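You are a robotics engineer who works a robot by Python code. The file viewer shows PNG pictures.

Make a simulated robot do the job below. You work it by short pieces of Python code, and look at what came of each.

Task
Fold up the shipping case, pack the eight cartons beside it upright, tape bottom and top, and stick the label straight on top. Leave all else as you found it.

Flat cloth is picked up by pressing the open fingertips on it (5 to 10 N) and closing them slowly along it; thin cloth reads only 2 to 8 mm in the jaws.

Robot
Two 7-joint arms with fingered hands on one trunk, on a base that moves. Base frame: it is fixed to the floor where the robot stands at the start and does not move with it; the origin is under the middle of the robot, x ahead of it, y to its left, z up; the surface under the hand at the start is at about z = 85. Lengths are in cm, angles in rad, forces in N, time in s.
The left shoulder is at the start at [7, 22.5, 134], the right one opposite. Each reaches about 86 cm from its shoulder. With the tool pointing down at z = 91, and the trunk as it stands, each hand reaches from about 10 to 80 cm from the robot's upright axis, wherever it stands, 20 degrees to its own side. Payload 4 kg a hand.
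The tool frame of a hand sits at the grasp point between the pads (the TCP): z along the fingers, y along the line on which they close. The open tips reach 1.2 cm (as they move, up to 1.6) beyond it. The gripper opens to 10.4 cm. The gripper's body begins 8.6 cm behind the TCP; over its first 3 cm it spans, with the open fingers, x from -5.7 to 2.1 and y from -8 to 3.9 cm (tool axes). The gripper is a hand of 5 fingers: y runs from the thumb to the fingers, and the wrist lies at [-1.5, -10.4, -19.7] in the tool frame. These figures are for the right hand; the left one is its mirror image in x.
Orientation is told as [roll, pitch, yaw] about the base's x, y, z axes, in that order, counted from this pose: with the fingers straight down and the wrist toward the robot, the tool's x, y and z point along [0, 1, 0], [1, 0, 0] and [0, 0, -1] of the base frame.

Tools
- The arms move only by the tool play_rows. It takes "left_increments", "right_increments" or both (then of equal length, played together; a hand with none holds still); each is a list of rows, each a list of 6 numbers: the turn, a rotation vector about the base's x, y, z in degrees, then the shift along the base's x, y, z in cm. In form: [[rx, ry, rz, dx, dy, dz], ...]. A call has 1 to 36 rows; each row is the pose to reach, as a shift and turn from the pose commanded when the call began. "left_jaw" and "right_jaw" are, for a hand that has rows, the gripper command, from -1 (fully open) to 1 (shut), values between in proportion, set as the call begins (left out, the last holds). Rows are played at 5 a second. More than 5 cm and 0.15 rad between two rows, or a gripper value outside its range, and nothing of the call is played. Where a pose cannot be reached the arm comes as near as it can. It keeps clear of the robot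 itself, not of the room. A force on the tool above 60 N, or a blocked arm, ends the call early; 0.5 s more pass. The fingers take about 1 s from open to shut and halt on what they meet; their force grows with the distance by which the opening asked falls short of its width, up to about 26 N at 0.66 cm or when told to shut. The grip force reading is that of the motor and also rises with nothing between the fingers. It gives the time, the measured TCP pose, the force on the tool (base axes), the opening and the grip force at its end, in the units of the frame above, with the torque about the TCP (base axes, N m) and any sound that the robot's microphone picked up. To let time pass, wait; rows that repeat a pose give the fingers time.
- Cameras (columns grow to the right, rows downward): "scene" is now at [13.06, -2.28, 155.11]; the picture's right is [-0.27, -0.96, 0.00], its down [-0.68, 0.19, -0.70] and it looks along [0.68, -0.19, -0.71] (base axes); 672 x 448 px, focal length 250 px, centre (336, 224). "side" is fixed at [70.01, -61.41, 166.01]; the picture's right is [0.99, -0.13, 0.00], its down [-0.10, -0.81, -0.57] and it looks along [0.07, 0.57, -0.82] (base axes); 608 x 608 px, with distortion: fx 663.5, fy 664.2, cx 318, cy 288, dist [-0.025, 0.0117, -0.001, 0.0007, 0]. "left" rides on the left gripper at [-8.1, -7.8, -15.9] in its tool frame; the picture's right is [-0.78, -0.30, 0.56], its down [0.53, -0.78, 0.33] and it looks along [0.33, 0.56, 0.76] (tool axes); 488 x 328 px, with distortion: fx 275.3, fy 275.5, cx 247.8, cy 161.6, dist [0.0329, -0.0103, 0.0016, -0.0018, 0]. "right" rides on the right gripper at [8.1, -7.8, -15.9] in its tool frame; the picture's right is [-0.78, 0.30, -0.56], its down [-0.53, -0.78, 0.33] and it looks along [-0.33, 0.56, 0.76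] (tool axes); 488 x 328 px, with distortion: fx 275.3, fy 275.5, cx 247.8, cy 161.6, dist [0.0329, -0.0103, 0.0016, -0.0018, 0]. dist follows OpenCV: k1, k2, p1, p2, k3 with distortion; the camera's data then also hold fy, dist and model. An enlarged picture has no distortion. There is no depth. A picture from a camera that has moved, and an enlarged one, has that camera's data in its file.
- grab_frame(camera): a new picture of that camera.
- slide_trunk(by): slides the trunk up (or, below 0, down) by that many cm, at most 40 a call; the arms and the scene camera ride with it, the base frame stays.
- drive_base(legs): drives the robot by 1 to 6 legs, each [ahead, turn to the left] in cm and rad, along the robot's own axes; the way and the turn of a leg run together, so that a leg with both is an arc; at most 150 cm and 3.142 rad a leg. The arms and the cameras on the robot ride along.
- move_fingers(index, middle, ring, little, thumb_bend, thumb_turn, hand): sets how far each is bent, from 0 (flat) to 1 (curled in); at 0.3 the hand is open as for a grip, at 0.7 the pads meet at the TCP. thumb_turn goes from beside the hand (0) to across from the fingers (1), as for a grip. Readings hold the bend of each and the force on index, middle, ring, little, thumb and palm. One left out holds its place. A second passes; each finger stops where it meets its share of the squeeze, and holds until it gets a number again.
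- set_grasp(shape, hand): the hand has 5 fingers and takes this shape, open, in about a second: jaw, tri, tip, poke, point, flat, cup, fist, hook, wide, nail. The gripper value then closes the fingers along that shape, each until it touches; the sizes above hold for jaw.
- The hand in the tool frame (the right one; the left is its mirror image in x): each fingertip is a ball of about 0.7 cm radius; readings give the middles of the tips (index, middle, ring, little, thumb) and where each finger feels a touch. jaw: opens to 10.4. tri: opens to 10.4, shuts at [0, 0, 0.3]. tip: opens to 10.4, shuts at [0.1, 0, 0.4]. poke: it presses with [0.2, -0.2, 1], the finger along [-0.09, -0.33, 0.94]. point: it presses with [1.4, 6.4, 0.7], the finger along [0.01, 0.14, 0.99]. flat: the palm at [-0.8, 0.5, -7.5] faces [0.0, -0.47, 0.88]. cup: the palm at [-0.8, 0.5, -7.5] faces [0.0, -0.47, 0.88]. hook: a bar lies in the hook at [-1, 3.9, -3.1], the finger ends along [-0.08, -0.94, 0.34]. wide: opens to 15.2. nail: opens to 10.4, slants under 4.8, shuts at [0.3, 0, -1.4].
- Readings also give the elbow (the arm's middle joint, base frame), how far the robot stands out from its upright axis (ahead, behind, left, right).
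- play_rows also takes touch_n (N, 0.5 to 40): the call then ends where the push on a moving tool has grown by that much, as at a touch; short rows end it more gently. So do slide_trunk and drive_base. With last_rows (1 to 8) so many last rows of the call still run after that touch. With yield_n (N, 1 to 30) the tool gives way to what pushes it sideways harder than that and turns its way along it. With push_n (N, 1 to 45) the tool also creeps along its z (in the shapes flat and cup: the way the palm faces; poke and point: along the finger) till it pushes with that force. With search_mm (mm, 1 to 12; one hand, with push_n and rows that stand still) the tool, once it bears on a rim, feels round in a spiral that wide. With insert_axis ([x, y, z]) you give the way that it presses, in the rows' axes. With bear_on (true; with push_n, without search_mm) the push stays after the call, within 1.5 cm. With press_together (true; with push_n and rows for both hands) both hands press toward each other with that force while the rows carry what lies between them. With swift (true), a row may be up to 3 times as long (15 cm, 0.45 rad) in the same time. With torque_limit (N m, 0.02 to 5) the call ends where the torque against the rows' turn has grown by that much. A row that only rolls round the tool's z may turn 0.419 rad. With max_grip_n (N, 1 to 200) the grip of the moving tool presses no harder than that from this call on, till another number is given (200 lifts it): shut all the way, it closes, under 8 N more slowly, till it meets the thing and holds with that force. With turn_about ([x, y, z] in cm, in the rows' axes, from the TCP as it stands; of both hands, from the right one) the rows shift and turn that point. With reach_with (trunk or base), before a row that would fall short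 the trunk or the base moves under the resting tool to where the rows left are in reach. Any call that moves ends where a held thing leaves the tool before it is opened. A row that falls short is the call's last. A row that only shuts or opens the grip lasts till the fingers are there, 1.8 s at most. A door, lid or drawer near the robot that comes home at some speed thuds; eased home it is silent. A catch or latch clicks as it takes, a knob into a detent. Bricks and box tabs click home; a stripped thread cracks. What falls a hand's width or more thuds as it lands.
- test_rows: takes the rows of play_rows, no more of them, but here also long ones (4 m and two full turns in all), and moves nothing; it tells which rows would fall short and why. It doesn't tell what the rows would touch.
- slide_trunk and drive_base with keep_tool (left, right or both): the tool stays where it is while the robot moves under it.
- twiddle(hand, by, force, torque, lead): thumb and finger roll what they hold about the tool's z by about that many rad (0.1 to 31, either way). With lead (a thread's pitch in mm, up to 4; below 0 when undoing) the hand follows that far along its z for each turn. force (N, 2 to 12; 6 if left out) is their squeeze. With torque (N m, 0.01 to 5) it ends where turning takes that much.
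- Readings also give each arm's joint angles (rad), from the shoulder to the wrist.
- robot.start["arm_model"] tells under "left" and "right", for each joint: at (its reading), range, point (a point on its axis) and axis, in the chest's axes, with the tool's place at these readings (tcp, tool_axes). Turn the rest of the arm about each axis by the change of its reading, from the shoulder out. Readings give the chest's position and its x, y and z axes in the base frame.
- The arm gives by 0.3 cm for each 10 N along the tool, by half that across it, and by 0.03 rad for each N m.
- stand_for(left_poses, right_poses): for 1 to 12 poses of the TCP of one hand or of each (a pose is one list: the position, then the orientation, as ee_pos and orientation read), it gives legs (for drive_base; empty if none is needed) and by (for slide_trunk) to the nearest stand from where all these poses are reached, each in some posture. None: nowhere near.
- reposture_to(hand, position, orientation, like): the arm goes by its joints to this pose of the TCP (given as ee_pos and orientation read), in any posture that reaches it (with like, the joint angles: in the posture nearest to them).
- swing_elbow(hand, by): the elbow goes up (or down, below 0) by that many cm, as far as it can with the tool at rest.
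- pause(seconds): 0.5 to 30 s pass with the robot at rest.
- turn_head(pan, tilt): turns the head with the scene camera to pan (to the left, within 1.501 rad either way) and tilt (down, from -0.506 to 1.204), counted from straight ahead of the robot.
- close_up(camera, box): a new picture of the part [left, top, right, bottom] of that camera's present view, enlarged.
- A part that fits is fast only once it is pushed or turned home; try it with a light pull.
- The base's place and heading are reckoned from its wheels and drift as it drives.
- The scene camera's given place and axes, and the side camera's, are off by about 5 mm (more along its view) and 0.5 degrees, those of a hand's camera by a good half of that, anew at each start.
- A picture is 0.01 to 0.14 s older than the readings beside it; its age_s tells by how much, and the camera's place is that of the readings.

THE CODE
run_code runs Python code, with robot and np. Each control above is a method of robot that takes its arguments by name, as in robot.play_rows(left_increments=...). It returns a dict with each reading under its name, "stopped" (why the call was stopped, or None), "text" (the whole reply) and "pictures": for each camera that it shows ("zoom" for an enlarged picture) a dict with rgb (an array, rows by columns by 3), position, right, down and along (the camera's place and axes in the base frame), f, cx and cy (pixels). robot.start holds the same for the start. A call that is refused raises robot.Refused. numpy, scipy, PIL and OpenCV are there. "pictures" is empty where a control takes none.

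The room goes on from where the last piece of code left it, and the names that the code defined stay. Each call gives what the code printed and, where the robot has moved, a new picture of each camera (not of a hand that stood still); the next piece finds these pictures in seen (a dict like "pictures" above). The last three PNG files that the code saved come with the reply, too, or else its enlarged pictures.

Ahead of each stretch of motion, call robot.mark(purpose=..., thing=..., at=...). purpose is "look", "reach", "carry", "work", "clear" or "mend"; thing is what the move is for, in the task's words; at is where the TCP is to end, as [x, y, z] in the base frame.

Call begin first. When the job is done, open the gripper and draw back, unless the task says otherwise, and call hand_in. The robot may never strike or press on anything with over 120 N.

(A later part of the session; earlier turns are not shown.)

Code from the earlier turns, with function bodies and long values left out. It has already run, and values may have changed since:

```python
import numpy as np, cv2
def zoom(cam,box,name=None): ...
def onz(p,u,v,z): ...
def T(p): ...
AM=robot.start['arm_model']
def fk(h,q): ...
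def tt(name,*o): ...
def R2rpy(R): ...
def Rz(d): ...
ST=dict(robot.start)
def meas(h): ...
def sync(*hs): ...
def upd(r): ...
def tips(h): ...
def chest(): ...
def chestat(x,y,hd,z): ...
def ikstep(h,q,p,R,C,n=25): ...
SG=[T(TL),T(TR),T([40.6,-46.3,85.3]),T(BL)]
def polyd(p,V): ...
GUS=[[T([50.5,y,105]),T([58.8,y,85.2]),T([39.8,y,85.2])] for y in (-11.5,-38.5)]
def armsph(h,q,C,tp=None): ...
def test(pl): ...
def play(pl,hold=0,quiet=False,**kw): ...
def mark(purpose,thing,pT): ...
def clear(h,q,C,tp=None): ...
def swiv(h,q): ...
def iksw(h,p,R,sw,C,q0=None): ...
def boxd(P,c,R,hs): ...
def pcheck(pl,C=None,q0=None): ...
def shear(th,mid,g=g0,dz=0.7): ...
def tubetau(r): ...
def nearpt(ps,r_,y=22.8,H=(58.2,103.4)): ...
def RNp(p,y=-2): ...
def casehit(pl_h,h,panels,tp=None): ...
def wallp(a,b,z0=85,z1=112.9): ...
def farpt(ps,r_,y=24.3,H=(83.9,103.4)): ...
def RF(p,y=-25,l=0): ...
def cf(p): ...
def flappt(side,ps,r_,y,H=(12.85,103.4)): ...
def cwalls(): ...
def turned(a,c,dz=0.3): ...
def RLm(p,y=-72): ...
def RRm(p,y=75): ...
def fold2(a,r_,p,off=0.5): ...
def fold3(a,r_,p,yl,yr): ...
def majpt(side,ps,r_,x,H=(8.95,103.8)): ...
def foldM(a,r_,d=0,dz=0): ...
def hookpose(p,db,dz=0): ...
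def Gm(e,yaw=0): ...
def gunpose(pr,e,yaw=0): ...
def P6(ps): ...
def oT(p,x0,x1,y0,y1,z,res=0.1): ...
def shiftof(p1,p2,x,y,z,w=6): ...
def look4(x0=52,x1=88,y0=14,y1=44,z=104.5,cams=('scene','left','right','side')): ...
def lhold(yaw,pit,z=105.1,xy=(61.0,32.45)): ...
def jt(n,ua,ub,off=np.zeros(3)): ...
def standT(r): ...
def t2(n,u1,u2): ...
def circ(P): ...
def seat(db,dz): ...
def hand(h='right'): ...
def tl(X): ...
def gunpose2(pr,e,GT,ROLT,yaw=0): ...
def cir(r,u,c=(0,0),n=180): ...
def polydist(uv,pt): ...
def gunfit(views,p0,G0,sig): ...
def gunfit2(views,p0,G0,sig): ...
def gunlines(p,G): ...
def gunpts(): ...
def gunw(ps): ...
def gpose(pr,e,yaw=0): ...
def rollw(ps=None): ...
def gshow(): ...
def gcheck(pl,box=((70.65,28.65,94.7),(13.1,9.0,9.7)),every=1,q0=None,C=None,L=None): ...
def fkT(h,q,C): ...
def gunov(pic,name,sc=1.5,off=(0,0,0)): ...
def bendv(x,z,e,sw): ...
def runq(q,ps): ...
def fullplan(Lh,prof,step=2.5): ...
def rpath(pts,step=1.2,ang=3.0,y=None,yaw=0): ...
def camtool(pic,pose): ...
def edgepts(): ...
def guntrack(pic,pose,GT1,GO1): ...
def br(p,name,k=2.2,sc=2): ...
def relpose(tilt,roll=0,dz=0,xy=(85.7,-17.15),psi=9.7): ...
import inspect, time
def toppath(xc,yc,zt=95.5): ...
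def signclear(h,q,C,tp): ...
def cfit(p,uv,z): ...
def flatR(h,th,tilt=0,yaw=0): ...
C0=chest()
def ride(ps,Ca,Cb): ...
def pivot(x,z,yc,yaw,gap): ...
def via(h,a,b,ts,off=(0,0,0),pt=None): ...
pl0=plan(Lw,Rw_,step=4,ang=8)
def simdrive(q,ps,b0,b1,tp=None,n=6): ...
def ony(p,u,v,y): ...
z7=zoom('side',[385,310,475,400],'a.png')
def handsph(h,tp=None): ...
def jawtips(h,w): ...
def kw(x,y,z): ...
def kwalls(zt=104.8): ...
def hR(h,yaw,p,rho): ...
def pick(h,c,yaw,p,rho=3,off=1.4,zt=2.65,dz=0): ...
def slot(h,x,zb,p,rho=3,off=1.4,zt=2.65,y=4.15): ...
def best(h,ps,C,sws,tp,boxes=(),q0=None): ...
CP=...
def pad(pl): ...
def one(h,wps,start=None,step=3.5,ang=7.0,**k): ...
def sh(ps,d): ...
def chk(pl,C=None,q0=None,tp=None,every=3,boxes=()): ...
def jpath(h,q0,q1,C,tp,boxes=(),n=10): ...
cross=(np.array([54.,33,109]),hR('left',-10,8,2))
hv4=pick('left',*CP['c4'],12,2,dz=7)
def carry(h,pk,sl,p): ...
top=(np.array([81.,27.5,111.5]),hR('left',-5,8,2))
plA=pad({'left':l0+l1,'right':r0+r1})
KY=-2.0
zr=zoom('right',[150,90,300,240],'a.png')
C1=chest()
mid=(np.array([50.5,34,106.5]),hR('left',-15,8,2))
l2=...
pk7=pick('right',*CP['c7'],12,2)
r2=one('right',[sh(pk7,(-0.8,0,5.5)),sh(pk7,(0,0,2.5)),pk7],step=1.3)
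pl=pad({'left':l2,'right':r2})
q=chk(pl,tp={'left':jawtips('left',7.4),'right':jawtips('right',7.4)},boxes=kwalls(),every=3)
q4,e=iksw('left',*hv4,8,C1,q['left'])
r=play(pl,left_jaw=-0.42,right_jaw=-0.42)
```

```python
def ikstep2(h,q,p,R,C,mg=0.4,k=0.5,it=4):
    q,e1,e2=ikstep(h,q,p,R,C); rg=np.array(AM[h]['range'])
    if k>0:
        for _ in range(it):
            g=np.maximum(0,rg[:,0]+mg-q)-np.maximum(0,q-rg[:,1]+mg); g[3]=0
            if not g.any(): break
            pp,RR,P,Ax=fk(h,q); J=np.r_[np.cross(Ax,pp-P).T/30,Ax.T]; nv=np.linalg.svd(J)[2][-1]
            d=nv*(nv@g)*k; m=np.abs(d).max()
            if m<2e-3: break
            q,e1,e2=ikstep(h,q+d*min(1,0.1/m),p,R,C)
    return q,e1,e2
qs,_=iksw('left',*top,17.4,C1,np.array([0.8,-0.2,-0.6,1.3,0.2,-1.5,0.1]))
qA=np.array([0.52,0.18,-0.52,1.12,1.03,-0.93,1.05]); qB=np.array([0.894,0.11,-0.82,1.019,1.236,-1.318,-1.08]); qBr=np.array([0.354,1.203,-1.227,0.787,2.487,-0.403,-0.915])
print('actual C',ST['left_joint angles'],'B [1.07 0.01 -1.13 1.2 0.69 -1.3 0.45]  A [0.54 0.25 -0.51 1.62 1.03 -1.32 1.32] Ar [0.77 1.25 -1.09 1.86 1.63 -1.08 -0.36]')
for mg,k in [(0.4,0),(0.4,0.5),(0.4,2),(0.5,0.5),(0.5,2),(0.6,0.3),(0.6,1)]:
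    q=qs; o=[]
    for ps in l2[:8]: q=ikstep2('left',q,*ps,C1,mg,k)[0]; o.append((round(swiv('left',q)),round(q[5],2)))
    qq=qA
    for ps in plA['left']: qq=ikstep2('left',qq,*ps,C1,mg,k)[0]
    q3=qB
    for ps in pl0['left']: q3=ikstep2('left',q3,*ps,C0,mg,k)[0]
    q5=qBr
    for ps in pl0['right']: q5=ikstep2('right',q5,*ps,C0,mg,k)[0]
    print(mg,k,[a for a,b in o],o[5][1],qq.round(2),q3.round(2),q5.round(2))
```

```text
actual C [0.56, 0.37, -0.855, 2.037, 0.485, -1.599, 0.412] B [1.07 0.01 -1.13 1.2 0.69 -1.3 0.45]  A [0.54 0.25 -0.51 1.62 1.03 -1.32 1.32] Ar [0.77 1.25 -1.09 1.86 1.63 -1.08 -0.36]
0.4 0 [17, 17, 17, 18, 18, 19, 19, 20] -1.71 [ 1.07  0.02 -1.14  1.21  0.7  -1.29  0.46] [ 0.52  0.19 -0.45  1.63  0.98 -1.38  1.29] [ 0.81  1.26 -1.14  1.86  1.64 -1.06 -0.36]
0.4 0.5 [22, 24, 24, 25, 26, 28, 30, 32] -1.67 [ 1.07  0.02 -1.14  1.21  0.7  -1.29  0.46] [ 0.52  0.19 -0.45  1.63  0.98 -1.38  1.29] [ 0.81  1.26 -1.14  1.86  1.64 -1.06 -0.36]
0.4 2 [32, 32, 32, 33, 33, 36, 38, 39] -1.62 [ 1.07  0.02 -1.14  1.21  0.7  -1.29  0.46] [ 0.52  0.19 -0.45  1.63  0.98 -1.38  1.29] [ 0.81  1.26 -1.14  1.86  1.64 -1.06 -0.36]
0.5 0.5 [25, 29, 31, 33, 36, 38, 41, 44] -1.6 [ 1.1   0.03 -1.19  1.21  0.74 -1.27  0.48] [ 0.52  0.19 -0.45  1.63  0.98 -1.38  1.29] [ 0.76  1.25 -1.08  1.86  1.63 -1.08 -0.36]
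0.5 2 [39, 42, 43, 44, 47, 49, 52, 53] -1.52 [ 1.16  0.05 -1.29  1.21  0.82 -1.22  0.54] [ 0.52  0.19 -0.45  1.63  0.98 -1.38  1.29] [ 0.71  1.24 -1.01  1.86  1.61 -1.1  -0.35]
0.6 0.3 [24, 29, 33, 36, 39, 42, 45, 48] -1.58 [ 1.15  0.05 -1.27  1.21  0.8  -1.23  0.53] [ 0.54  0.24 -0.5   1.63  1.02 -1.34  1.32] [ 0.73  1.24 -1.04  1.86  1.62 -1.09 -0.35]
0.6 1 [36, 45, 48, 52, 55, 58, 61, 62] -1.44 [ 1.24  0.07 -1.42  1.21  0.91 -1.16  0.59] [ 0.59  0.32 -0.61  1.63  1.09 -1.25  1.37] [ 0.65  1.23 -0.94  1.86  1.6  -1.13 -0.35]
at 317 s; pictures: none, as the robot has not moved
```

```python
def transit(h,pk,p,pt=-8,xs=-2):
    # waypoints from a pick pose up, over the near flap, to above the slot
    yaw0=np.degrees(R2rpy(pk[1]))[2]; sl=slot(h,xs,105.8,0,2); y=sl[0][1]
    return [sh(pk,(0,0,4)),(np.array([min(max(pk[0][0],50),52.),(pk[0][1]+y)/2,100]),hR(h,yaw0*.55,(p+pt)/2,2)),(np.array([55.5,y,108.3]),hR(h,yaw0*.2,pt,2)),(np.array([63,y,109.3]),hR(h,KY,pt*.7,2)),(sl[0],hR(h,KY,min(p,2),2))]
def runall(h,ps,q,C,mg,k,tp):
    M={}
    def mn(kk,v,i):
        if kk not in M or v<M[kk][0]: M[kk]=(round(float(v),1),i)
    for i,x in enumerate(ps):
        q,e1,e2=ikstep2(h,q,*x,C,mg,k); P,r=armsph(h,q,C,tp)
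        if h=='left': mn('wall',(54-P[:14,1]-r[:14]).min(),i)
        mn('sign',(polyd(P[:18],SG)-r[:18]).min(),i); mn('err',-max(e1,e2*20),i)
    return q,M
def leftpath(pt):
    cur=meas('left'); ps=[]; idx=[]
    for n,(k,p,rho,x) in enumerate([('c4',12,2,-4.6),('c5',12,2,-4),('c3',12,10,1.9),('c1',-8,2,7.1)]):
        pk=pick('left',*CP[k],p,rho); tr=transit('left',pk,p,pt,min(x+2,5))
        w=tr[::-1][(2 if n==0 else 0):]+[pk]; ps+=one('left',w,cur); idx.append(len(ps))
        sl=slot('left',x,85.7,p,2); ps+=one('left',tr+[sl],pk); cur=sl; idx.append(len(ps))
    return ps,idx
LP={pt:leftpath(pt) for pt in(-8,-20)}; print(LP[-8][1])
t0=time.time()
for b in [(24.1,7.5,28),(26,2,28),(27,0,35),(29,0,40),(26,-3,20),(28,-4,30),(24,2,15)]:
    C=chestat(*b,143.7); q0=iksw('left',*meas('left'),30,C)[0]
    for pt in LP:
        print(b,pt,[runall('left',LP[pt][0],q0,C,mg,k,jawtips('left',6))[1] for mg,k in((.5,.5),(.6,1))])
print(time.time()-t0)
```

```text
[11, 32, 52, 72, 97, 120, 144, 167]
(24.1, 7.5, 28) -8 [{'wall': (-6.5, 8), 'sign': (19.4, 51), 'err': (-0.0, 166)}, {'wall': (-9.6, 101), 'sign': (19.4, 51), 'err': (-0.0, 166)}]
(24.1, 7.5, 28) -20 [{'wall': (-8.0, 16), 'sign': (19.4, 55), 'err': (-0.0, 172)}, {'wall': (-10.2, 106), 'sign': (19.4, 55), 'err': (-0.0, 172)}]
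(26, 2, 28) -8 [{'wall': (-0.1, 8), 'sign': (19.4, 51), 'err': (-0.0, 166)}, {'wall': (-1.8, 13), 'sign': (19.4, 51), 'err': (-0.0, 166)}]
(26, 2, 28) -20 [{'wall': (-1.6, 16), 'sign': (19.4, 55), 'err': (-0.0, 172)}, {'wall': (-3.1, 16), 'sign': (19.4, 55), 'err': (-0.0, 172)}]
(27, 0, 35) -8 [{'wall': (2.5, 98), 'sign': (19.4, 51), 'err': (-0.0, 166)}, {'wall': (-2.0, 131), 'sign': (19.4, 51), 'err': (-0.0, 166)}]
(27, 0, 35) -20 [{'wall': (2.0, 98), 'sign': (19.4, 55), 'err': (-0.0, 172)}, {'wall': (-1.9, 96), 'sign': (19.4, 55), 'err': (-0.0, 172)}]
(29, 0, 40) -8 [{'wall': (2.2, 98), 'sign': (19.4, 51), 'err': (-0.0, 166)}, {'wall': (-2.3, 131), 'sign': (19.4, 51), 'err': (-0.0, 166)}]
(29, 0, 40) -20 [{'wall': (1.8, 105), 'sign': (19.4, 55), 'err': (-0.0, 172)}, {'wall': (-2.5, 105), 'sign': (19.4, 55), 'err': (-0.0, 172)}]
(26, -3, 20) -8 [{'wall': (3.3, 98), 'sign': (19.4, 51), 'err': (-0.0, 166)}, {'wall': (2.3, 93), 'sign': (19.4, 51), 'err': (-0.0, 166)}]
(26, -3, 20) -20 [{'wall': (2.1, 98), 'sign': (19.4, 55), 'err': (-0.0, 172)}, {'wall': (0.0, 106), 'sign': (19.4, 55), 'err': (-0.0, 172)}]
(28, -4, 30) -8 [{'wall': (4.3, 98), 'sign': (18.5, 166), 'err': (-0.0, 166)}, {'wall': (3.7, 98), 'sign': (19.4, 51), 'err': (-0.0, 166)}]
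(28, -4, 30) -20 [{'wall': (3.9, 103), 'sign': (18.7, 172), 'err': (-0.0, 172)}, {'wall': (3.3, 98), 'sign': (19.4, 55), 'err': (-0.0, 172)}]
(24, 2, 15) -8 [{'wall': (-2.0, 12), 'sign': (19.4, 51), 'err': (-0.0, 166)}, {'wall': (-4.8, 101), 'sign': (19.4, 51), 'err': (-0.0, 166)}]
(24, 2, 15) -20 [{'wall': (-4.5, 16), 'sign': (19.4, 55), 'err': (-0.0, 172)}, {'wall': (-6.9, 106), 'sign': (19.4, 55), 'err': (-0.0, 172)}]
17.537478923797607
at 317 s; pictures: none, as the robot has not moved
```

```python
def jmin(h,q0,q1,C,tp,boxes,n=16):
    M=[99,99,99,999]
    for t in np.linspace(0,1,n+1):
        q=np.array(q0)+(np.array(q1)-np.array(q0))*t; P,r=armsph(h,q,C,tp)
        M[0]=min(M[0],min((boxd(P,np.array(b[0]),Rz(b[2]),np.array(b[1]))-r).min() for b in boxes)); M[1]=min(M[1],(54-P[:,1]-r).min()); M[2]=min(M[2],(polyd(P,SG)-r).min()); M[3]=min(M[3],(P[:,2]-r).min())
    return 'box %.1f wall %.1f sign %.1f low %.1f'%tuple(M)
LC=[('c4',12,2,-4.6,4.15),('c5',12,2,-4,4.15),('c6',5,-20,1.9,-4.15),('c2',-5,-20,7.1,-4.15),('c3',12,10,1.9,4.15),('c1',-8,2,7.1,4.15)]
def transit(h,pk,p,rho,sl,pt=-8):
    yaw0=np.degrees(R2rpy(pk[1]))[2]; y=sl[0][1]; xs=np.clip(sl[0][0]+2,70,79)
    return [sh(pk,(0,0,4)),(np.array([min(max(pk[0][0],50),52.),(pk[0][1]+y)/2,100]),hR(h,yaw0*.55,(p+pt)/2,rho*.5)),(np.array([55.5,y,108.3]),hR(h,yaw0*.2,pt,min(rho,2)*.5)),(np.array([63,y,109.3]),hR(h,KY,pt*.7,min(rho,2)*.7)),(np.array([xs,y,108.4]),hR(h,KY,min(p,2),min(rho,2)))]
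for b in [(24.1,7.5,28),(24.1,7.5,18)]:
  C=chestat(*b,143.7); print(b); qc=iksw('left',*meas('left'),39,C)[0]
  for k,p,rho,x,y in LC:
    off=1.4 if rho>0 else 0.3
    pk=pick('left',*CP[k],p,rho,off); hv=(pk[0]+[0,-2 if k in('c1','c2','c3') else 0,17],hR('left',CP[k][1],-10,rho))
    qh,e=iksw('left',*hv,8,C,np.array([-0.2,0.2,-0.2,2.1,0.3,-1.4,np.radians(CP[k][1])]))
    sl=slot('left',x,85.7,p,min(rho,2),off,y=y); tp=jawtips('left',7)
    ps=one('left',[sh(pk,(0,0,5)),pk],hv)+one('left',transit('left',pk,p,rho,sl)+[sl],pk)+one('left',[(np.array([sl[0][0],sl[0][1],100]),sl[1]),(np.array([sl[0][0]-1,sl[0][1],113]),hR('left',KY,-8,min(rho,2)))],sl)
    res=[runall('left',ps,qh,C,mg,kk,tp) for mg,kk in((.5,.5),(.6,1))]
    print(' ',k,'e%.2f'%e,qh.round(1),jmin('left',qc,qh,C,tp,kwalls()),len(ps),[m for _,m in res]); qc=res[0][0]
```

```text
(24.1, 7.5, 28)
  c4 e0.00 [-0.2  0.   0.4  2.2  1.  -1.9 -1.3] box 3.5 wall -0.9 sign 19.0 low 102.9 35 [{'wall': (5.5, 34), 'sign': (22.6, 25), 'err': (-0.0, 34)}, {'wall': (-0.6, 34), 'sign': (23.4, 25), 'err': (-0.0, 34)}]
  c5 e0.00 [-0.1  0.6 -1.2  2.4 -0.7 -1.7  1.2] box -0.5 wall 5.3 sign 10.9 low 102.2 35 [{'wall': (-1.8, 15), 'sign': (19.4, 5), 'err': (-0.0, 34)}, {'wall': (-1.1, 34), 'sign': (19.4, 5), 'err': (-0.0, 34)}]
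  c6 e0.00 [-0.2  0.5 -1.   2.4 -0.4 -1.1  1.1] box -0.8 wall -0.9 sign 12.0 low 102.0 36 [{'wall': (-0.6, 14), 'sign': (18.6, 5), 'err': (-0.0, 35)}, {'wall': (-3.3, 35), 'sign': (18.6, 5), 'err': (-0.0, 35)}]
  c2 e0.00 [-0.1  0.2 -0.5  2.1 -0.7 -1.6  1.6] box -0.7 wall 0.8 sign 20.8 low 103.0 42 [{'wall': (1.8, 41), 'sign': (21.1, 16), 'err': (-0.0, 41)}, {'wall': (-2.4, 41), 'sign': (21.1, 16), 'err': (-0.0, 41)}]
  c3 e0.00 [ 0.   0.1  0.1  2.   0.6 -1.3 -0.8] box 1.7 wall 0.3 sign 24.7 low 103.0 38 [{'wall': (0.6, 37), 'sign': (23.2, 28), 'err': (-0.0, 37)}, {'wall': (-4.7, 37), 'sign': (24.4, 28), 'err': (-0.0, 37)}]
  c1 e0.00 [-0.4  0.3 -0.4  2.4 -0.7 -1.5  1. ] box -0.3 wall 0.6 sign 17.2 low 102.3 38 [{'wall': (3.1, 37), 'sign': (22.7, 28), 'err': (-0.0, 37)}, {'wall': (-1.8, 37), 'sign': (23.7, 28), 'err': (-0.0, 37)}]
(24.1, 7.5, 18)
  c4 e0.00 [-0.3 -0.1  0.7  2.3  1.  -2.  -1.4] box 3.7 wall -0.9 sign 19.0 low 102.9 35 [{'wall': (6.4, 0), 'sign': (21.9, 25), 'err': (-0.0, 34)}, {'wall': (2.3, 34), 'sign': (22.9, 25), 'err': (-0.0, 34)}]
  c5 e0.00 [-0.2  0.7 -1.2  2.5 -0.8 -1.8  1.4] box 0.2 wall 0.4 sign 10.0 low 102.6 35 [{'wall': (-6.1, 15), 'sign': (19.4, 5), 'err': (-0.0, 34)}, {'wall': (-1.6, 15), 'sign': (19.4, 5), 'err': (-0.0, 34)}]
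  c6 e0.00 [-0.3  0.6 -1.   2.4 -0.6 -1.1  1.4] box -0.8 wall -4.8 sign 12.0 low 101.9 36 [{'wall': (-4.8, 14), 'sign': (18.6, 5), 'err': (-0.0, 35)}, {'wall': (-4.8, 14), 'sign': (18.6, 5), 'err': (-0.0, 35)}]
  c2 e0.00 [-0.3  0.2 -0.3  2.2 -0.7 -1.6  1.6] box -0.4 wall -2.2 sign 20.6 low 103.0 42 [{'wall': (1.4, 21), 'sign': (21.1, 16), 'err': (-0.0, 41)}, {'wall': (2.0, 21), 'sign': (21.1, 16), 'err': (-0.0, 41)}]
  c3 e0.00 [-0.1  0.1  0.3  2.1  0.6 -1.4 -0.9] box 1.4 wall 0.3 sign 25.0 low 103.0 38 [{'wall': (5.9, 1), 'sign': (22.4, 28), 'err': (-0.0, 37)}, {'wall': (1.1, 37), 'sign': (23.9, 28), 'err': (-0.0, 37)}]
  c1 e0.00 [-0.7  0.2 -0.2  2.5 -0.7 -1.4  1.1] box -0.8 wall 2.7 sign 17.6 low 101.6 38 [{'wall': (2.8, 17), 'sign': (22.9, 28), 'err': (-0.0, 37)}, {'wall': (-0.0, 17), 'sign': (23.6, 28), 'err': (-0.0, 37)}]
at 317 s; pictures: none, as the robot has not moved
```

```python
def leftpath(pt):
    cur=meas('left'); ps=[]; idx=[]
    for n,(k,p,rho,x,y) in enumerate(LC):
        off=1.4 if rho>0 else 0.3
        pk=pick('left',*CP[k],p,rho,off); sl=slot('left',x,85.7,p,min(rho,2),off,y=y); tr=transit('left',pk,p,rho,sl,pt)
        ps+=one('left',tr[::-1][(2 if n==0 else 0):]+[pk],cur,step=4.5,ang=9); idx.append(len(ps))
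        ps+=one('left',tr+[sl],pk,step=4.5,ang=9); cur=sl; idx.append(len(ps))
    return ps,idx
LP={pt:leftpath(pt) for pt in(0,)}; print(LP[0][1])
sA=slot('right',-4.6,85.7,12,2); tA=slot('right',-2,105.8,8,2); pk8=pick('right',*CP['c8'],12,2)
w8=[tA,(np.array([76,10,110.]),hR('right',10,8,2)),(np.array([76,-22,112.]),hR('right',40,10,2)),(np.array([68,-41,104.]),hR('right',62,12,2)),sh(pk8,(0,-0.5,6)),pk8]
RP_=one('right',[tA,sA]+w8+w8[::-1][1:]+[sA],(np.array([85,10,110.]),hR('right',0,12,2)),step=4.5,ang=9)
for b in [(28,-4,30),(29,-3.5,33),(27,-5,25),(28,-6,30),(26,-4,28)]:
    C=chestat(*b,143.7); q0=iksw('left',*meas('left'),40,C)[0]; q0r=iksw('right',*RP_[0],85,C)[0]
    print(b,[runall('left',LP[0][0],q0,C,mg,k,jawtips('left',6))[1] for mg,k in((.5,.5),(.6,1))],runall('right',RP_,q0r,C,.5,.5,jawtips('right',6))[1])
```

```text
[9, 29, 49, 69, 93, 114, 142, 169, 192, 215, 239, 262]
(28, -4, 30) [{'wall': (2.9, 189), 'sign': (17.2, 168), 'err': (-0.0, 261)}, {'wall': (-0.1, 198), 'sign': (18.6, 168), 'err': (-0.0, 261)}] {'sign': (7.4, 12), 'err': (-67.5, 78)}
(29, -3.5, 33) [{'wall': (2.6, 189), 'sign': (17.4, 168), 'err': (-0.0, 261)}, {'wall': (-0.8, 199), 'sign': (18.6, 92), 'err': (-0.0, 261)}] {'sign': (9.2, 12), 'err': (-66.5, 78)}
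(27, -5, 25) [{'wall': (3.4, 193), 'sign': (16.9, 168), 'err': (-0.0, 261)}, {'wall': (1.7, 198), 'sign': (17.9, 168), 'err': (-0.0, 261)}] {'sign': (5.2, 12), 'err': (-69.9, 78)}
(28, -6, 30) [{'wall': (3.8, 193), 'sign': (16.1, 168), 'err': (-0.0, 261)}, {'wall': (1.9, 199), 'sign': (17.3, 168), 'err': (-0.0, 261)}] {'sign': (6.3, 12), 'err': (-68.4, 78)}
(26, -4, 28) [{'wall': (2.7, 189), 'sign': (17.0, 168), 'err': (-0.0, 261)}, {'wall': (-0.9, 198), 'sign': (18.1, 168), 'err': (-0.0, 261)}] {'sign': (5.9, 12), 'err': (-67.0, 78)}
at 317 s; pictures: none, as the robot has not moved
```

```python
def legposes(b,legs,n=5):
    x,y,h=b; h=np.radians(h); out=[]
    for a_,t_ in legs:
        for i in range(n):
            x+=a_/n*np.cos(h+t_/n/2); y+=a_/n*np.sin(h+t_/n/2); h+=t_/n; out.append((x,y,np.degrees(h)))
    return out
C1=chest(); b0=(C1[0][0],C1[0][1],np.degrees(np.arctan2(C1[1][1,0],C1[1][0,0]))); print(b0)
LEGS=[[-20,0],[0,np.radians(-38)],[22,0],[0,np.radians(39)]]
for mg,k in((.5,.5),(.6,1)):
    q=np.array(ST['left_joint angles']); o=[]
    for b in legposes(b0,LEGS,8):
        C=chestat(*b,143.7); q,e1,e2=ikstep2('left',q,*meas('left'),C,mg,k); o.append((np.round(b).tolist(),armsph('left',q,C)[0][7].round(0).tolist(),round(e1,1),q.round(1).tolist()))
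    for x in o[3::4]: print(x)
    print('max y',max(x[1][1] for x in o))
C=chestat(28,-6,29,143.7); q=iksw('right',*RP_[0],85,C)[0]
for i,x in enumerate(RP_):
    q,e1,e2=ikstep2('right',q,*x,C,.5,.5)
    if i%4==0: print(i,x[0].round(0),round(e1,1),clear('right',q,C,jawtips('right',6)),q.round(1))
```

```text
(np.float64(24.20500494590873), np.float64(7.580905985997582), np.float64(27.904228978304687))
([15.0, 3.0, 28.0], [27.0, 44.0, 121.0], np.float64(0.0), [0.7, 0.3, -0.8, 1.7, 0.6, -1.5, 0.3])
([7.0, -2.0, 28.0], [24.0, 37.0, 125.0], np.float64(0.0), [0.9, 0.2, -0.8, 1.2, 0.7, -1.3, 0.0])
([7.0, -2.0, 9.0], [26.0, 42.0, 123.0], np.float64(0.0), [0.7, 0.6, -0.6, 1.6, 0.7, -1.4, 0.2])
([7.0, -2.0, -10.0], [27.0, 47.0, 129.0], np.float64(0.0), [0.2, 1.1, -0.2, 1.9, 0.9, -1.2, 0.4])
([17.0, -4.0, -10.0], [27.0, 49.0, 133.0], np.float64(0.0), [-0.7, 1.2, 0.4, 2.2, 0.9, -1.1, 0.5])
([28.0, -6.0, -10.0], [25.0, 36.0, 123.0], np.float64(0.0), [-0.8, 0.5, 0.8, 2.4, 0.9, -1.4, 0.0])
([28.0, -6.0, 9.0], [26.0, 41.0, 121.0], np.float64(0.0), [-0.1, 0.8, 0.1, 2.3, 0.8, -1.4, 0.2])
([28.0, -6.0, 29.0], [27.0, 38.0, 118.0], np.float64(0.0), [0.4, 0.6, -0.5, 2.0, 0.7, -1.5, 0.1])
max y 50.0
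([15.0, 3.0, 28.0], [27.0, 46.0, 123.0], np.float64(0.0), [0.8, 0.4, -1.0, 1.7, 0.7, -1.4, 0.4])
([7.0, -2.0, 28.0], [24.0, 39.0, 127.0], np.float64(0.0), [1.0, 0.2, -0.9, 1.2, 0.8, -1.2, 0.1])
([7.0, -2.0, 9.0], [26.0, 45.0, 126.0], np.float64(0.0), [0.8, 0.7, -0.8, 1.6, 0.8, -1.3, 0.3])
([7.0, -2.0, -10.0], [28.0, 49.0, 134.0], np.float64(0.0), [0.3, 1.3, -0.5, 1.9, 1.0, -1.1, 0.6])
([17.0, -4.0, -10.0], [35.0, 49.0, 150.0], np.float64(0.0), [0.0, 1.8, -0.7, 2.2, 0.8, -0.6, 1.1])
([28.0, -6.0, -10.0], [41.0, 46.0, 156.0], np.float64(0.0), [0.3, 2.0, -1.3, 2.4, 0.2, -0.5, 1.5])
([28.0, -6.0, 9.0], [28.0, 49.0, 135.0], np.float64(0.0), [0.0, 1.3, -0.4, 2.3, 0.8, -1.0, 0.6])
([28.0, -6.0, 29.0], [26.0, 42.0, 122.0], np.float64(0.0), [0.5, 0.7, -0.7, 2.0, 0.8, -1.4, 0.2])
max y 50.0
0 [ 84.  12. 110.] 0.0 sign 21.2(5) wall 30.5(18) elb [ 77. -19. 135.] [ 1.3  0.5 -1.6  1.6  0.9 -1.5  1.6]
4 [ 75.  26. 109.] 0.0 sign 21.5(5) wall 16.6(18) elb [ 72.  -5. 136.] [ 1.3 -0.  -1.7  1.3  0.9 -1.6  1.8]
8 [ 71.  28. 103.] 0.0 sign 16.7(13) wall 14.1(18) elb [ 68.  -2. 133.] [ 1.2 -0.1 -1.7  1.1  0.9 -1.5  1.9]
12 [69. 28. 88.] 0.0 sign 5.9(11) wall 14.0(18) elb [ 59.   1. 125.] [ 0.9 -0.4 -1.7  0.5  0.7 -1.1  1.7]
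16 [ 71.  28. 103.] 0.0 sign 15.4(12) wall 14.1(18) elb [ 68.  -2. 130.] [ 1.1 -0.1 -1.6  1.1  0.7 -1.5  1.8]
20 [ 74.  24. 109.] 0.0 sign 20.8(40) wall 18.7(18) elb [ 73.  -7. 136.] [ 1.3  0.1 -1.7  1.4  0.9 -1.6  1.9]
24 [ 76.   8. 110.] 0.0 sign 16.0(40) wall 35.8(18) elb [ 78. -23. 139.] [ 1.4  0.6 -1.8  2.   0.8 -1.5  1.8]
28 [ 76.  -6. 111.] 0.0 sign 12.6(40) wall 51.5(18) elb [ 74. -39. 141.] [ 1.5  1.1 -1.9  2.3  0.7 -1.3  1.5]
32 [ 76. -19. 112.] 0.0 sign 9.6(40) wall 67.1(18) elb [ 60. -52. 143.] [ 1.5  1.6 -2.   2.4  0.9 -0.9  0.8]
36 [ 73. -34. 110.] 0.0 sign 7.0(40) wall 70.8(0) elb [ 47. -55. 145.] [ 1.4  2.1 -1.9  2.2  1.4 -0.7 -0.3]
40 [ 67. -41. 103.] 0.0 sign 5.2(24) wall 70.8(0) elb [ 46. -55. 147.] [ 1.3  2.1 -2.2  2.   1.8 -0.4 -1. ]
44 [ 61. -40.  89.] 13.9 sign 5.8(18) wall 70.8(0) elb [ 52. -55. 142.] [ 1.6  1.9 -2.5  1.9  2.5 -0.  -1.9]
48 [ 63. -40.  98.] 0.0 sign 3.6(24) wall 70.8(0) elb [ 51. -54. 148.] [ 1.   2.  -2.2  2.   2.4 -0.1 -1.6]
52 [ 71. -39. 107.] 0.0 sign 7.3(24) wall 70.8(0) elb [ 54. -52. 155.] [ 0.5  2.  -1.5  2.1  2.3 -0.1 -1.2]
56 [ 76. -24. 112.] 0.0 sign 8.3(40) wall 70.8(0) elb [ 68. -35. 163.] [-0.5  2.4 -0.5  2.3  2.5  0.3 -0.5]
60 [ 76. -11. 112.] 1.9 sign 10.4(40) wall 59.7(32) elb [ 73. -28. 161.] [-0.8  2.5 -0.1  2.4  2.8  0.6 -0.3]
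64 [ 76.   3. 111.] 21.7 sign 21.2(40) wall 38.6(27) elb [ 75. -26. 158.] [-1.   2.5  0.6  2.5  2.8  1.2 -0.7]
68 [ 75.  18. 110.] 58.7 sign 30.5(1) wall 43.8(18) elb [ 76. -25. 156.] [-1.1  2.5  1.7  2.5  2.8  2.  -1.9]
72 [ 72.  28. 108.] 63.1 sign 30.5(1) wall 42.0(18) elb [ 76. -25. 156.] [-1.1  2.5  1.6  2.4  2.8  2.  -1.9]
76 [70. 28. 96.] 67.5 sign 30.5(1) wall 43.5(18) elb [ 76. -25. 156.] [-1.1  2.5  1.4  2.5  2.8  2.  -1.4]
at 317 s; pictures: none, as the robot has not moved
```

```python
def ikp(h,q,p,R,C): return ikstep2(h,q,p,R,C,*MODEL)
MODEL=[.5,.5]
def chk(pl,C=None,q0=None,tp=None,every=3,boxes=()):
    C=C or chest(); q={h:np.array((q0 or {}).get(h,ST[h+'_joint angles'])) for h in('left','right')}
    n=len(next(iter(pl.values()))); M={}
    def mn(k,v,i,j=0):
        if k not in M or v<M[k][0]: M[k]=(round(float(v),1),i,int(j))
    for i in range(n):
        o=[]; S={}
        for h in ('left','right'):
            if h in pl: q[h],e1,e2=ikp(h,q[h],*pl[h][i],C)
            P,r=armsph(h,q[h],C,(tp or {}).get(h)); S[h]=(P,r)
            if h not in pl: continue
            ds=np.min([polyd(P,SG)]+[polyd(P,g) for g in GUS],0)-r; dw=54-P[:,1]-r
            mn(h[0]+' sign',ds.min(),i,ds.argmin()); mn(h[0]+' err',-max(e1,e2*20),i)
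            if h=='left' or dw.min()<8: mn(h[0]+' wall',dw.min(),i,dw.argmin()); mn(h[0]+' elbwall',dw[:12].min(),i,dw[:12].argmin())
            if boxes:
                d=np.min([(boxd(P,np.array(b[0]),Rz(b[2]),np.array(b[1]))-r) for b in boxes],0); mn(h[0]+' box',d.min(),i,d.argmin())
            o.append('%s %s elb %s %s'%(h[0],pl[h][i][0].round(0),P[7].round(0),q[h].round(1)))
        D=np.linalg.norm(S['left'][0][:,None]-S['right'][0][None],axis=2)-S['left'][1][:,None]-S['right'][1][None]; mn('arms',D.min(),i)
        if every and(i%every==0 or i==n-1): print(i,' || '.join(o))
    print('n',n,M); return q
park=(np.array([49.,31,119]),hR('left',5,-38,0))
for sw in (0,10,20):
    qp,e=iksw('left',*park,sw,C1); print(sw,e,qp.round(2),clear('left',qp,C1),jmin('left',ST['left_joint angles'],qp,C1,None,kwalls()))
qp,e=iksw('left',*park,8,C1)
tpr={'right':jawtips('right',5.5)}
a=one('right',[pk7]); b=one('right',[sh(pk7,(-1,0.3,6)),(np.array([86,11,105.]),pk7[1]),(np.array([80,20,109.3]),hR('right',-2,11,2)),tA,sA],pk7)
q=chk({'right':a+b},q0={'left':qp},tp=tpr,boxes=kwalls(),every=4)
w8=[tA,(np.array([79,12,110.]),hR('right',10,8,2)),(np.array([82,-20,108.]),hR('right',35,10,2)),(np.array([71,-41,101.]),hR('right',60,12,2)),sh(pk8,(0,-0.5,6)),pk8]
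c=one('right',w8,sA); q=chk({'right':c},q0=q,tp=tpr,boxes=kwalls(),every=3)
d=one('right',w8[::-1][1:]+[sA],pk8); q=chk({'right':d},q0=q,tp=tpr,boxes=kwalls(),every=4)
```

```text
0 0.2468064682793957 [-0.73  0.34 -0.36  2.49 -0.38 -0.24  0.39] sign 21.7(31) wall 17.5(38) elb [ -2.  31. 119.] box 3.5 wall 0.2 sign 16.2 low 106.4
10 0.2468441655912596 [-0.66  0.49 -0.46  2.49 -0.82 -0.34  0.89] sign 21.7(31) wall 12.5(7) elb [ -2.  36. 119.] box 3.2 wall 0.2 sign 16.0 low 105.9
20 0.24684537295327894 [-0.57  0.63 -0.57  2.49 -1.02 -0.48  1.15] sign 21.7(31) wall 7.5(7) elb [ -1.  41. 120.] box 3.3 wall 0.2 sign 15.9 low 105.5
0 r [93.  4. 88.] elb [ 66. -15. 124.] [ 0.7  0.6 -1.2  0.9  0.6 -0.9  1.1]
4 r [90.  5. 98.] elb [ 67. -20. 127.] [ 0.8  0.8 -1.1  1.4  0.6 -1.2  1.2]
8 r [ 84.  13. 107.] elb [ 69. -17. 128.] [ 0.9  0.7 -1.1  1.7  0.6 -1.5  1.4]
12 r [ 77.  24. 109.] elb [ 71.  -7. 131.] [ 1.1  0.5 -1.4  1.7  0.7 -1.7  1.7]
16 r [ 71.  28. 106.] elb [ 71.  -1. 134.] [ 1.3  0.3 -1.7  1.6  0.8 -1.6  2. ]
20 r [69. 28. 91.] elb [ 67.   1. 127.] [ 1.   0.2 -1.8  1.3  0.7 -1.3  2. ]
21 r [69. 28. 88.] elb [ 66.   1. 125.] [ 1.   0.1 -1.8  1.2  0.7 -1.2  2. ]
n 22 {'r sign': (7.7, 0, 7), 'r err': (-0.0, 21, 0), 'r box': (0.7, 21, 25), 'arms': (5.5, 19, 0)}
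0 r [69. 28. 91.] elb [ 67.   1. 127.] [ 1.   0.2 -1.8  1.3  0.7 -1.3  2. ]
3 r [ 71.  28. 104.] elb [ 71.  -1. 133.] [ 1.2  0.3 -1.8  1.6  0.8 -1.5  2. ]
6 r [ 73.  28. 109.] elb [ 73.  -2. 138.] [ 1.4  0.3 -1.8  1.7  0.9 -1.5  2. ]
9 r [ 77.  18. 110.] elb [ 74. -13. 140.] [ 1.5  0.7 -1.8  1.9  0.9 -1.4  1.8]
12 r [ 80.   7. 110.] elb [ 70. -24. 142.] [ 1.5  1.  -1.9  2.   0.8 -1.2  1.5]
15 r [ 81.  -3. 109.] elb [ 64. -33. 143.] [ 1.5  1.4 -2.   2.1  0.9 -0.9  1.1]
18 r [ 82. -14. 109.] elb [ 57. -38. 143.] [ 1.5  1.6 -2.   2.   1.1 -0.7  0.5]
21 r [ 82. -24. 107.] elb [ 52. -40. 143.] [ 1.5  1.8 -2.   1.8  1.5 -0.6 -0.2]
24 r [ 77. -35. 105.] elb [ 48. -41. 143.] [ 1.6  1.9 -2.1  1.5  2.  -0.7 -1. ]
27 r [ 71. -41. 101.] elb [ 46. -42. 143.] [ 1.5  2.  -2.3  1.4  2.3 -0.7 -1.6]
30 r [ 62. -40.  96.] elb [ 41. -42. 141.] [ 1.6  2.1 -2.5  1.5  2.4 -0.6 -1.8]
33 r [ 61. -39.  88.] elb [ 34. -36. 125.] [ 2.3  2.5 -2.5  1.3  1.6 -1.  -1.7]
n 34 {'r sign': (2.8, 31, 24), 'r err': (-0.0, 33, 0), 'r box': (0.7, 1, 25), 'arms': (5.5, 1, 0)}
0 r [ 61. -40.  90.] elb [ 34. -36. 127.] [ 2.2  2.5 -2.5  1.4  1.6 -1.  -1.7]
4 r [ 69. -41. 100.] elb [ 39. -41. 135.] [ 2.   2.2 -2.3  1.4  1.8 -1.  -1.5]
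8 r [ 77. -35. 105.] elb [ 46. -41. 140.] [ 1.8  2.  -2.2  1.5  1.9 -0.8 -1. ]
12 r [ 82. -20. 108.] elb [ 53. -40. 143.] [ 1.6  1.7 -2.1  1.8  1.4 -0.7  0.1]
16 r [ 81.  -7. 109.] elb [ 61. -35. 143.] [ 1.6  1.5 -2.1  2.   0.9 -0.9  0.9]
20 r [ 80.   7. 110.] elb [ 70. -24. 143.] [ 1.6  1.  -2.   2.   0.8 -1.2  1.5]
24 r [ 76.  22. 110.] elb [ 74.  -8. 141.] [ 1.5  0.5 -1.9  1.8  0.9 -1.4  1.9]
28 r [ 71.  28. 106.] elb [ 72.  -0. 138.] [ 1.4  0.3 -1.9  1.7  0.9 -1.5  2. ]
32 r [69. 28. 91.] elb [ 68.   2. 129.] [ 1.1  0.1 -2.   1.3  0.8 -1.2  2.1]
33 r [69. 28. 88.] elb [ 67.   3. 127.] [ 1.1  0.1 -2.   1.2  0.8 -1.2  2. ]
n 34 {'r sign': (2.8, 1, 24), 'r err': (-0.0, 33, 0), 'r box': (0.7, 33, 25), 'arms': (5.5, 31, 0)}
at 317 s; pictures: none, as the robot has not moved
```

```python
pk4=pick('left',*CP['c4'],12,2)
for dz,p in ((13,0),(15,-3)):
    hv4=(pk4[0]+[0,0,dz],hR('left',-49.7,p,2))
    for sw in (10,18):
        q4,e=iksw('left',*hv4,sw,C1,np.array([-0.2,0.1,0.1,2.2,0.7,-1.6,-1.2])); print(dz,p,sw,q4.round(2),jmin('left',ST['left_joint angles'],q4,C1,None,kwalls()))
hv4=(pk4[0]+[0,0,13],hR('left',-49.7,0,2)); q4,e=iksw('left',*hv4,14,C1,np.array([-0.2,0.1,0.1,2.2,0.7,-1.6,-1.2]))
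ld=one('left',[sh(pk4,(0,0,5)),pk4],hv4)+one('left',[sh(pk4,(0,0,5)),(pk4[0]+[1,-3,9],hR('left',-40,5,2))],pk4)
for MODEL in ([.5,.5],[.6,1]): chk({'left':ld},q0={'left':q4},tp={'left':jawtips('left',7)},every=3)
MODEL=[.5,.5]
tA2=(tA[0],hR('right',KY,-3,2))
b=one('right',[sh(pk7,(-1,0.3,6)),(np.array([86,11,105.]),hR('right',-3,3,2)),(np.array([80,20,109.3]),hR('right',-2,-3,2)),tA2,slot('right',-3.3,94,9,2),sA],pk7)
q=chk({'right':a+b},q0={'left':q4},tp=tpr,boxes=kwalls(),every=4)
w8=[slot('right',-3.3,94,9,2),tA2,(np.array([80,12,109.]),hR('right',8,-8,2)),(np.array([85,-18,103.]),hR('right',30,0,2)),(np.array([73,-41,98.]),hR('right',55,10,2)),sh(pk8,(0,-0.7,6)),pk8]
c=one('right',w8,sA); q=chk({'right':c},q0=q,tp=tpr,boxes=kwalls(),every=3)
```

```text
13 0 10 [-0.25  0.07  0.23  2.16  0.8  -1.79 -1.33] box 1.2 wall 0.2 sign 19.0 low 99.4
13 0 18 [-0.27  0.19  0.16  2.16  0.87 -1.7  -1.25] box 0.7 wall 0.2 sign 19.0 low 99.4
15 -3 10 [-0.23  0.07  0.28  2.19  0.87 -1.84 -1.31] box 2.2 wall 0.2 sign 19.0 low 101.4
15 -3 18 [-0.26  0.19  0.21  2.19  0.95 -1.74 -1.23] box 1.5 wall 0.2 sign 19.0 low 101.4
0 l [43. 40. 99.] elb [ 10.  34. 112.] [-0.3  0.2  0.1  2.1  0.8 -1.6 -1.2]
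3 l [43. 40. 89.] elb [ 10.  34. 112.] [-0.3  0.2 -0.1  1.9  0.6 -1.4 -1.3]
6 l [43. 40. 92.] elb [ 10.  34. 112.] [-0.3  0.2 -0.   2.   0.6 -1.5 -1.2]
9 l [44. 37. 97.] elb [ 10.  31. 112.] [-0.3  0.1  0.   2.1  0.6 -1.5 -1.1]
n 10 {'l sign': (23.9, 9, 32), 'l err': (-0.0, 9, 0), 'l wall': (2.3, 0, 17), 'l elbwall': (9.8, 0, 11), 'arms': (34.0, 0, 0)}
0 l [43. 40. 99.] elb [  8.  39. 114.] [-0.3  0.4  0.   2.1  0.9 -1.5 -1.1]
3 l [43. 40. 89.] elb [  9.  38. 113.] [-0.3  0.4 -0.2  1.9  0.7 -1.3 -1.1]
6 l [43. 40. 92.] elb [  9.  39. 114.] [-0.3  0.4 -0.2  2.   0.7 -1.4 -1.1]
9 l [44. 37. 97.] elb [  8.  36. 114.] [-0.3  0.3 -0.1  2.1  0.7 -1.4 -0.9]
n 10 {'l sign': (23.9, 9, 32), 'l err': (-0.0, 9, 0), 'l wall': (2.3, 0, 17), 'l elbwall': (7.1, 0, 11), 'arms': (34.0, 0, 0)}
0 r [93.  4. 88.] elb [ 66. -15. 124.] [ 0.7  0.6 -1.2  0.9  0.6 -0.9  1.1]
4 r [90.  6. 99.] elb [ 67. -21. 127.] [ 0.8  0.8 -1.1  1.5  0.6 -1.2  1.3]
8 r [ 84.  14. 107.] elb [ 69. -17. 127.] [ 0.9  0.7 -1.2  1.8  0.4 -1.6  1.5]
12 r [ 75.  26. 109.] elb [ 70.  -5. 129.] [ 1.1  0.4 -1.5  1.8  0.4 -1.8  1.8]
16 r [ 71.  28. 101.] elb [ 70.  -1. 130.] [ 1.1  0.3 -1.7  1.6  0.6 -1.6  2. ]
20 r [69. 28. 88.] elb [ 66.   0. 124.] [ 0.9  0.2 -1.8  1.2  0.6 -1.3  1.9]
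n 21 {'r sign': (7.7, 0, 7), 'r err': (-0.0, 20, 0), 'r box': (0.7, 20, 25), 'arms': (13.0, 20, 0)}
0 r [70. 28. 90.] elb [ 66.  -0. 125.] [ 1.   0.2 -1.8  1.3  0.6 -1.3  1.9]
3 r [ 71.  28. 101.] elb [ 70.  -1. 130.] [ 1.1  0.3 -1.7  1.6  0.6 -1.6  2. ]
6 r [ 73.  28. 109.] elb [ 72.   0. 138.] [ 1.4  0.3 -1.9  1.7  0.7 -1.6  2.1]
9 r [ 78.  18. 109.] elb [ 74. -10. 141.] [ 1.5  0.6 -2.1  2.   0.6 -1.5  2.1]
12 r [ 81.   7. 109.] elb [ 71. -24. 142.] [ 1.5  1.  -2.1  2.1  0.4 -1.2  1.8]
15 r [ 83.  -3. 107.] elb [ 64. -33. 142.] [ 1.5  1.3 -2.1  2.1  0.4 -0.8  1.5]
18 r [ 85. -13. 104.] elb [ 59. -37. 142.] [ 1.4  1.5 -2.1  1.9  0.6 -0.4  1. ]
21 r [ 84. -23. 102.] elb [ 56. -39. 143.] [ 1.3  1.6 -2.1  1.6  1.7 -0.2 -0.3]
24 r [ 80. -35. 100.] elb [ 52. -40. 143.] [ 1.5  1.8 -2.3  1.4  2.6 -0.5 -1.4]
27 r [ 73. -41.  98.] elb [ 48. -41. 141.] [ 1.7  1.9 -2.5  1.3  2.5 -0.7 -1.7]
30 r [ 62. -40.  95.] elb [ 40. -42. 140.] [ 1.7  2.1 -2.5  1.5  2.3 -0.6 -1.8]
33 r [ 61. -39.  88.] elb [ 34. -36. 125.] [ 2.3  2.5 -2.5  1.3  1.6 -1.  -1.7]
n 34 {'r sign': (2.9, 31, 24), 'r err': (-0.0, 33, 0), 'r box': (0.7, 1, 25), 'arms': (13.2, 0, 0)}
at 317 s; pictures: none, as the robot has not moved
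```

```python
tA2=(tA[0]+[0,0,0.5],hR('right',5,12,-12))
b=one('right',[sh(pk7,(-1,0.3,6)),(np.array([86,11,105.]),hR('right',3,14,-10)),(np.array([80,20,109.8]),hR('right',8,14,-16)),tA2,slot('right',-3.3,96,12,0),sA],pk7)
q=chk({'right':a+b},q0={'left':q4},tp=tpr,boxes=kwalls(),every=3)
w8=[slot('right',-3.3,96,12,0),tA2,(np.array([80,12,109.]),hR('right',25,12,-18)),(np.array([86,-18,102.]),hR('right',45,8,-15)),(np.array([73,-42,98.]),hR('right',60,10,-5)),sh(pk8,(0,-0.7,6)),pk8]
c=one('right',w8,sA); q8=chk({'right':c},q0=q,tp=tpr,boxes=kwalls(),every=2)
print('family at c8'); qq=q8['right']
for sw in (100,120,140,160,175,-170):
    qq,e=iksw('right',*pk8,sw,C1,qq); print(sw,round(e,2),qq.round(2),clear('right',qq,C1))
```

```text
0 r [93.  4. 88.] elb [ 66. -15. 124.] [ 0.7  0.6 -1.2  0.9  0.6 -0.9  1.1]
3 r [91.  4. 96.] elb [ 67. -20. 127.] [ 0.8  0.8 -1.1  1.3  0.7 -1.1  1.2]
6 r [ 87.  10. 104.] elb [ 67. -22. 129.] [ 0.8  0.9 -1.1  1.6  0.8 -1.2  1.2]
9 r [ 82.  17. 109.] elb [ 68. -20. 128.] [ 0.8  0.8 -1.   1.8  0.8 -1.3  1.3]
12 r [ 75.  26. 110.] elb [ 69. -12. 126.] [ 0.9  0.5 -1.1  1.8  0.6 -1.5  1.5]
15 r [ 71.  28. 105.] elb [ 68.  -6. 125.] [ 0.9  0.4 -1.3  1.7  0.5 -1.6  1.7]
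18 r [70. 28. 93.] elb [ 65.  -3. 122.] [ 0.8  0.2 -1.4  1.4  0.4 -1.5  1.7]
20 r [69. 28. 88.] elb [ 63.  -1. 120.] [ 0.8  0.2 -1.5  1.2  0.4 -1.4  1.7]
n 21 {'r sign': (5.0, 20, 7), 'r err': (-0.0, 20, 0), 'r box': (0.4, 17, 25), 'arms': (13.0, 20, 0)}
0 r [70. 28. 90.] elb [ 64.  -2. 121.] [ 0.8  0.2 -1.5  1.3  0.4 -1.4  1.7]
2 r [70. 28. 97.] elb [ 66.  -3. 123.] [ 0.9  0.3 -1.4  1.5  0.5 -1.5  1.7]
4 r [ 71.  28. 105.] elb [ 69.  -6. 126.] [ 1.   0.4 -1.4  1.7  0.6 -1.6  1.7]
6 r [ 72.  28. 109.] elb [ 70. -10. 128.] [ 1.   0.5 -1.3  1.8  0.6 -1.5  1.7]
8 r [ 75.  23. 109.] elb [ 70. -16. 129.] [ 1.   0.7 -1.3  1.9  0.7 -1.3  1.4]
10 r [ 79.  15. 109.] elb [ 68. -24. 132.] [ 0.9  1.  -1.2  1.9  0.9 -1.   1.1]
12 r [ 81.   8. 109.] elb [ 66. -29. 135.] [ 0.9  1.1 -1.2  1.8  1.2 -0.9  0.8]
14 r [ 83.   2. 107.] elb [ 64. -32. 137.] [ 0.9  1.3 -1.2  1.8  1.4 -0.7  0.5]
16 r [ 85.  -5. 106.] elb [ 62. -34. 138.] [ 0.8  1.4 -1.2  1.6  1.7 -0.7  0. ]
18 r [ 86. -12. 104.] elb [ 61. -35. 138.] [ 0.7  1.4 -1.2  1.5  2.  -0.7 -0.4]
20 r [ 86. -18. 102.] elb [ 60. -35. 138.] [ 0.6  1.4 -1.2  1.3  2.2 -0.7 -0.8]
22 r [ 85. -25. 101.] elb [ 59. -36. 139.] [ 0.5  1.5 -1.2  1.2  2.4 -0.8 -1.1]
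24 r [ 82. -33. 100.] elb [ 58. -37. 141.] [ 0.3  1.5 -1.1  1.1  2.7 -0.9 -1.5]
26 r [ 78. -39.  99.] elb [ 57. -38. 142.] [-0.1  1.6 -0.9  1.   2.8 -0.9 -1.8]
28 r [ 73. -42.  98.] elb [ 54. -39. 142.] [ 1.5  1.7 -2.5  1.1  2.8 -0.9 -1.9]
30 r [ 65. -41.  96.] elb [ 45. -42. 141.] [ 1.6  2.  -2.5  1.4  2.5 -0.7 -1.9]
32 r [ 61. -40.  93.] elb [ 36. -41. 135.] [ 1.9  2.3 -2.5  1.5  2.  -0.8 -1.7]
34 r [ 61. -39.  88.] elb [ 34. -36. 125.] [ 2.3  2.5 -2.5  1.3  1.6 -1.  -1.7]
n 35 {'r sign': (2.9, 32, 24), 'r err': (-4.5, 27, 0), 'r box': (0.4, 2, 25), 'arms': (13.3, 0, 0)}
family at c8
100 0.01 [ 2.25  2.47 -2.55  1.31  1.65 -0.96 -1.72] sign 3.8(24) wall 57.5(0) elb [ 35. -37. 127.]
120 0.05 [ 2.2   2.46 -2.55  1.34  1.69 -0.93 -1.73] sign 3.4(24) wall 57.5(0) elb [ 34. -37. 128.]
140 0.09 [ 2.16  2.45 -2.55  1.37  1.74 -0.89 -1.74] sign 3.0(24) wall 57.5(0) elb [ 34. -38. 129.]
160 0.13 [ 2.1   2.44 -2.55  1.4   1.79 -0.85 -1.74] sign 2.6(24) wall 57.5(0) elb [ 33. -38. 130.]
175 0.16 [ 2.05  2.42 -2.55  1.42  1.83 -0.82 -1.74] sign 2.4(24) wall 57.5(0) elb [ 33. -39. 131.]
-170 0.21 [ 1.99  2.39 -2.55  1.46  1.88 -0.78 -1.74] sign 2.2(24) wall 57.5(0) elb [ 34. -39. 133.]
at 317 s; pictures: none, as the robot has not moved
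```

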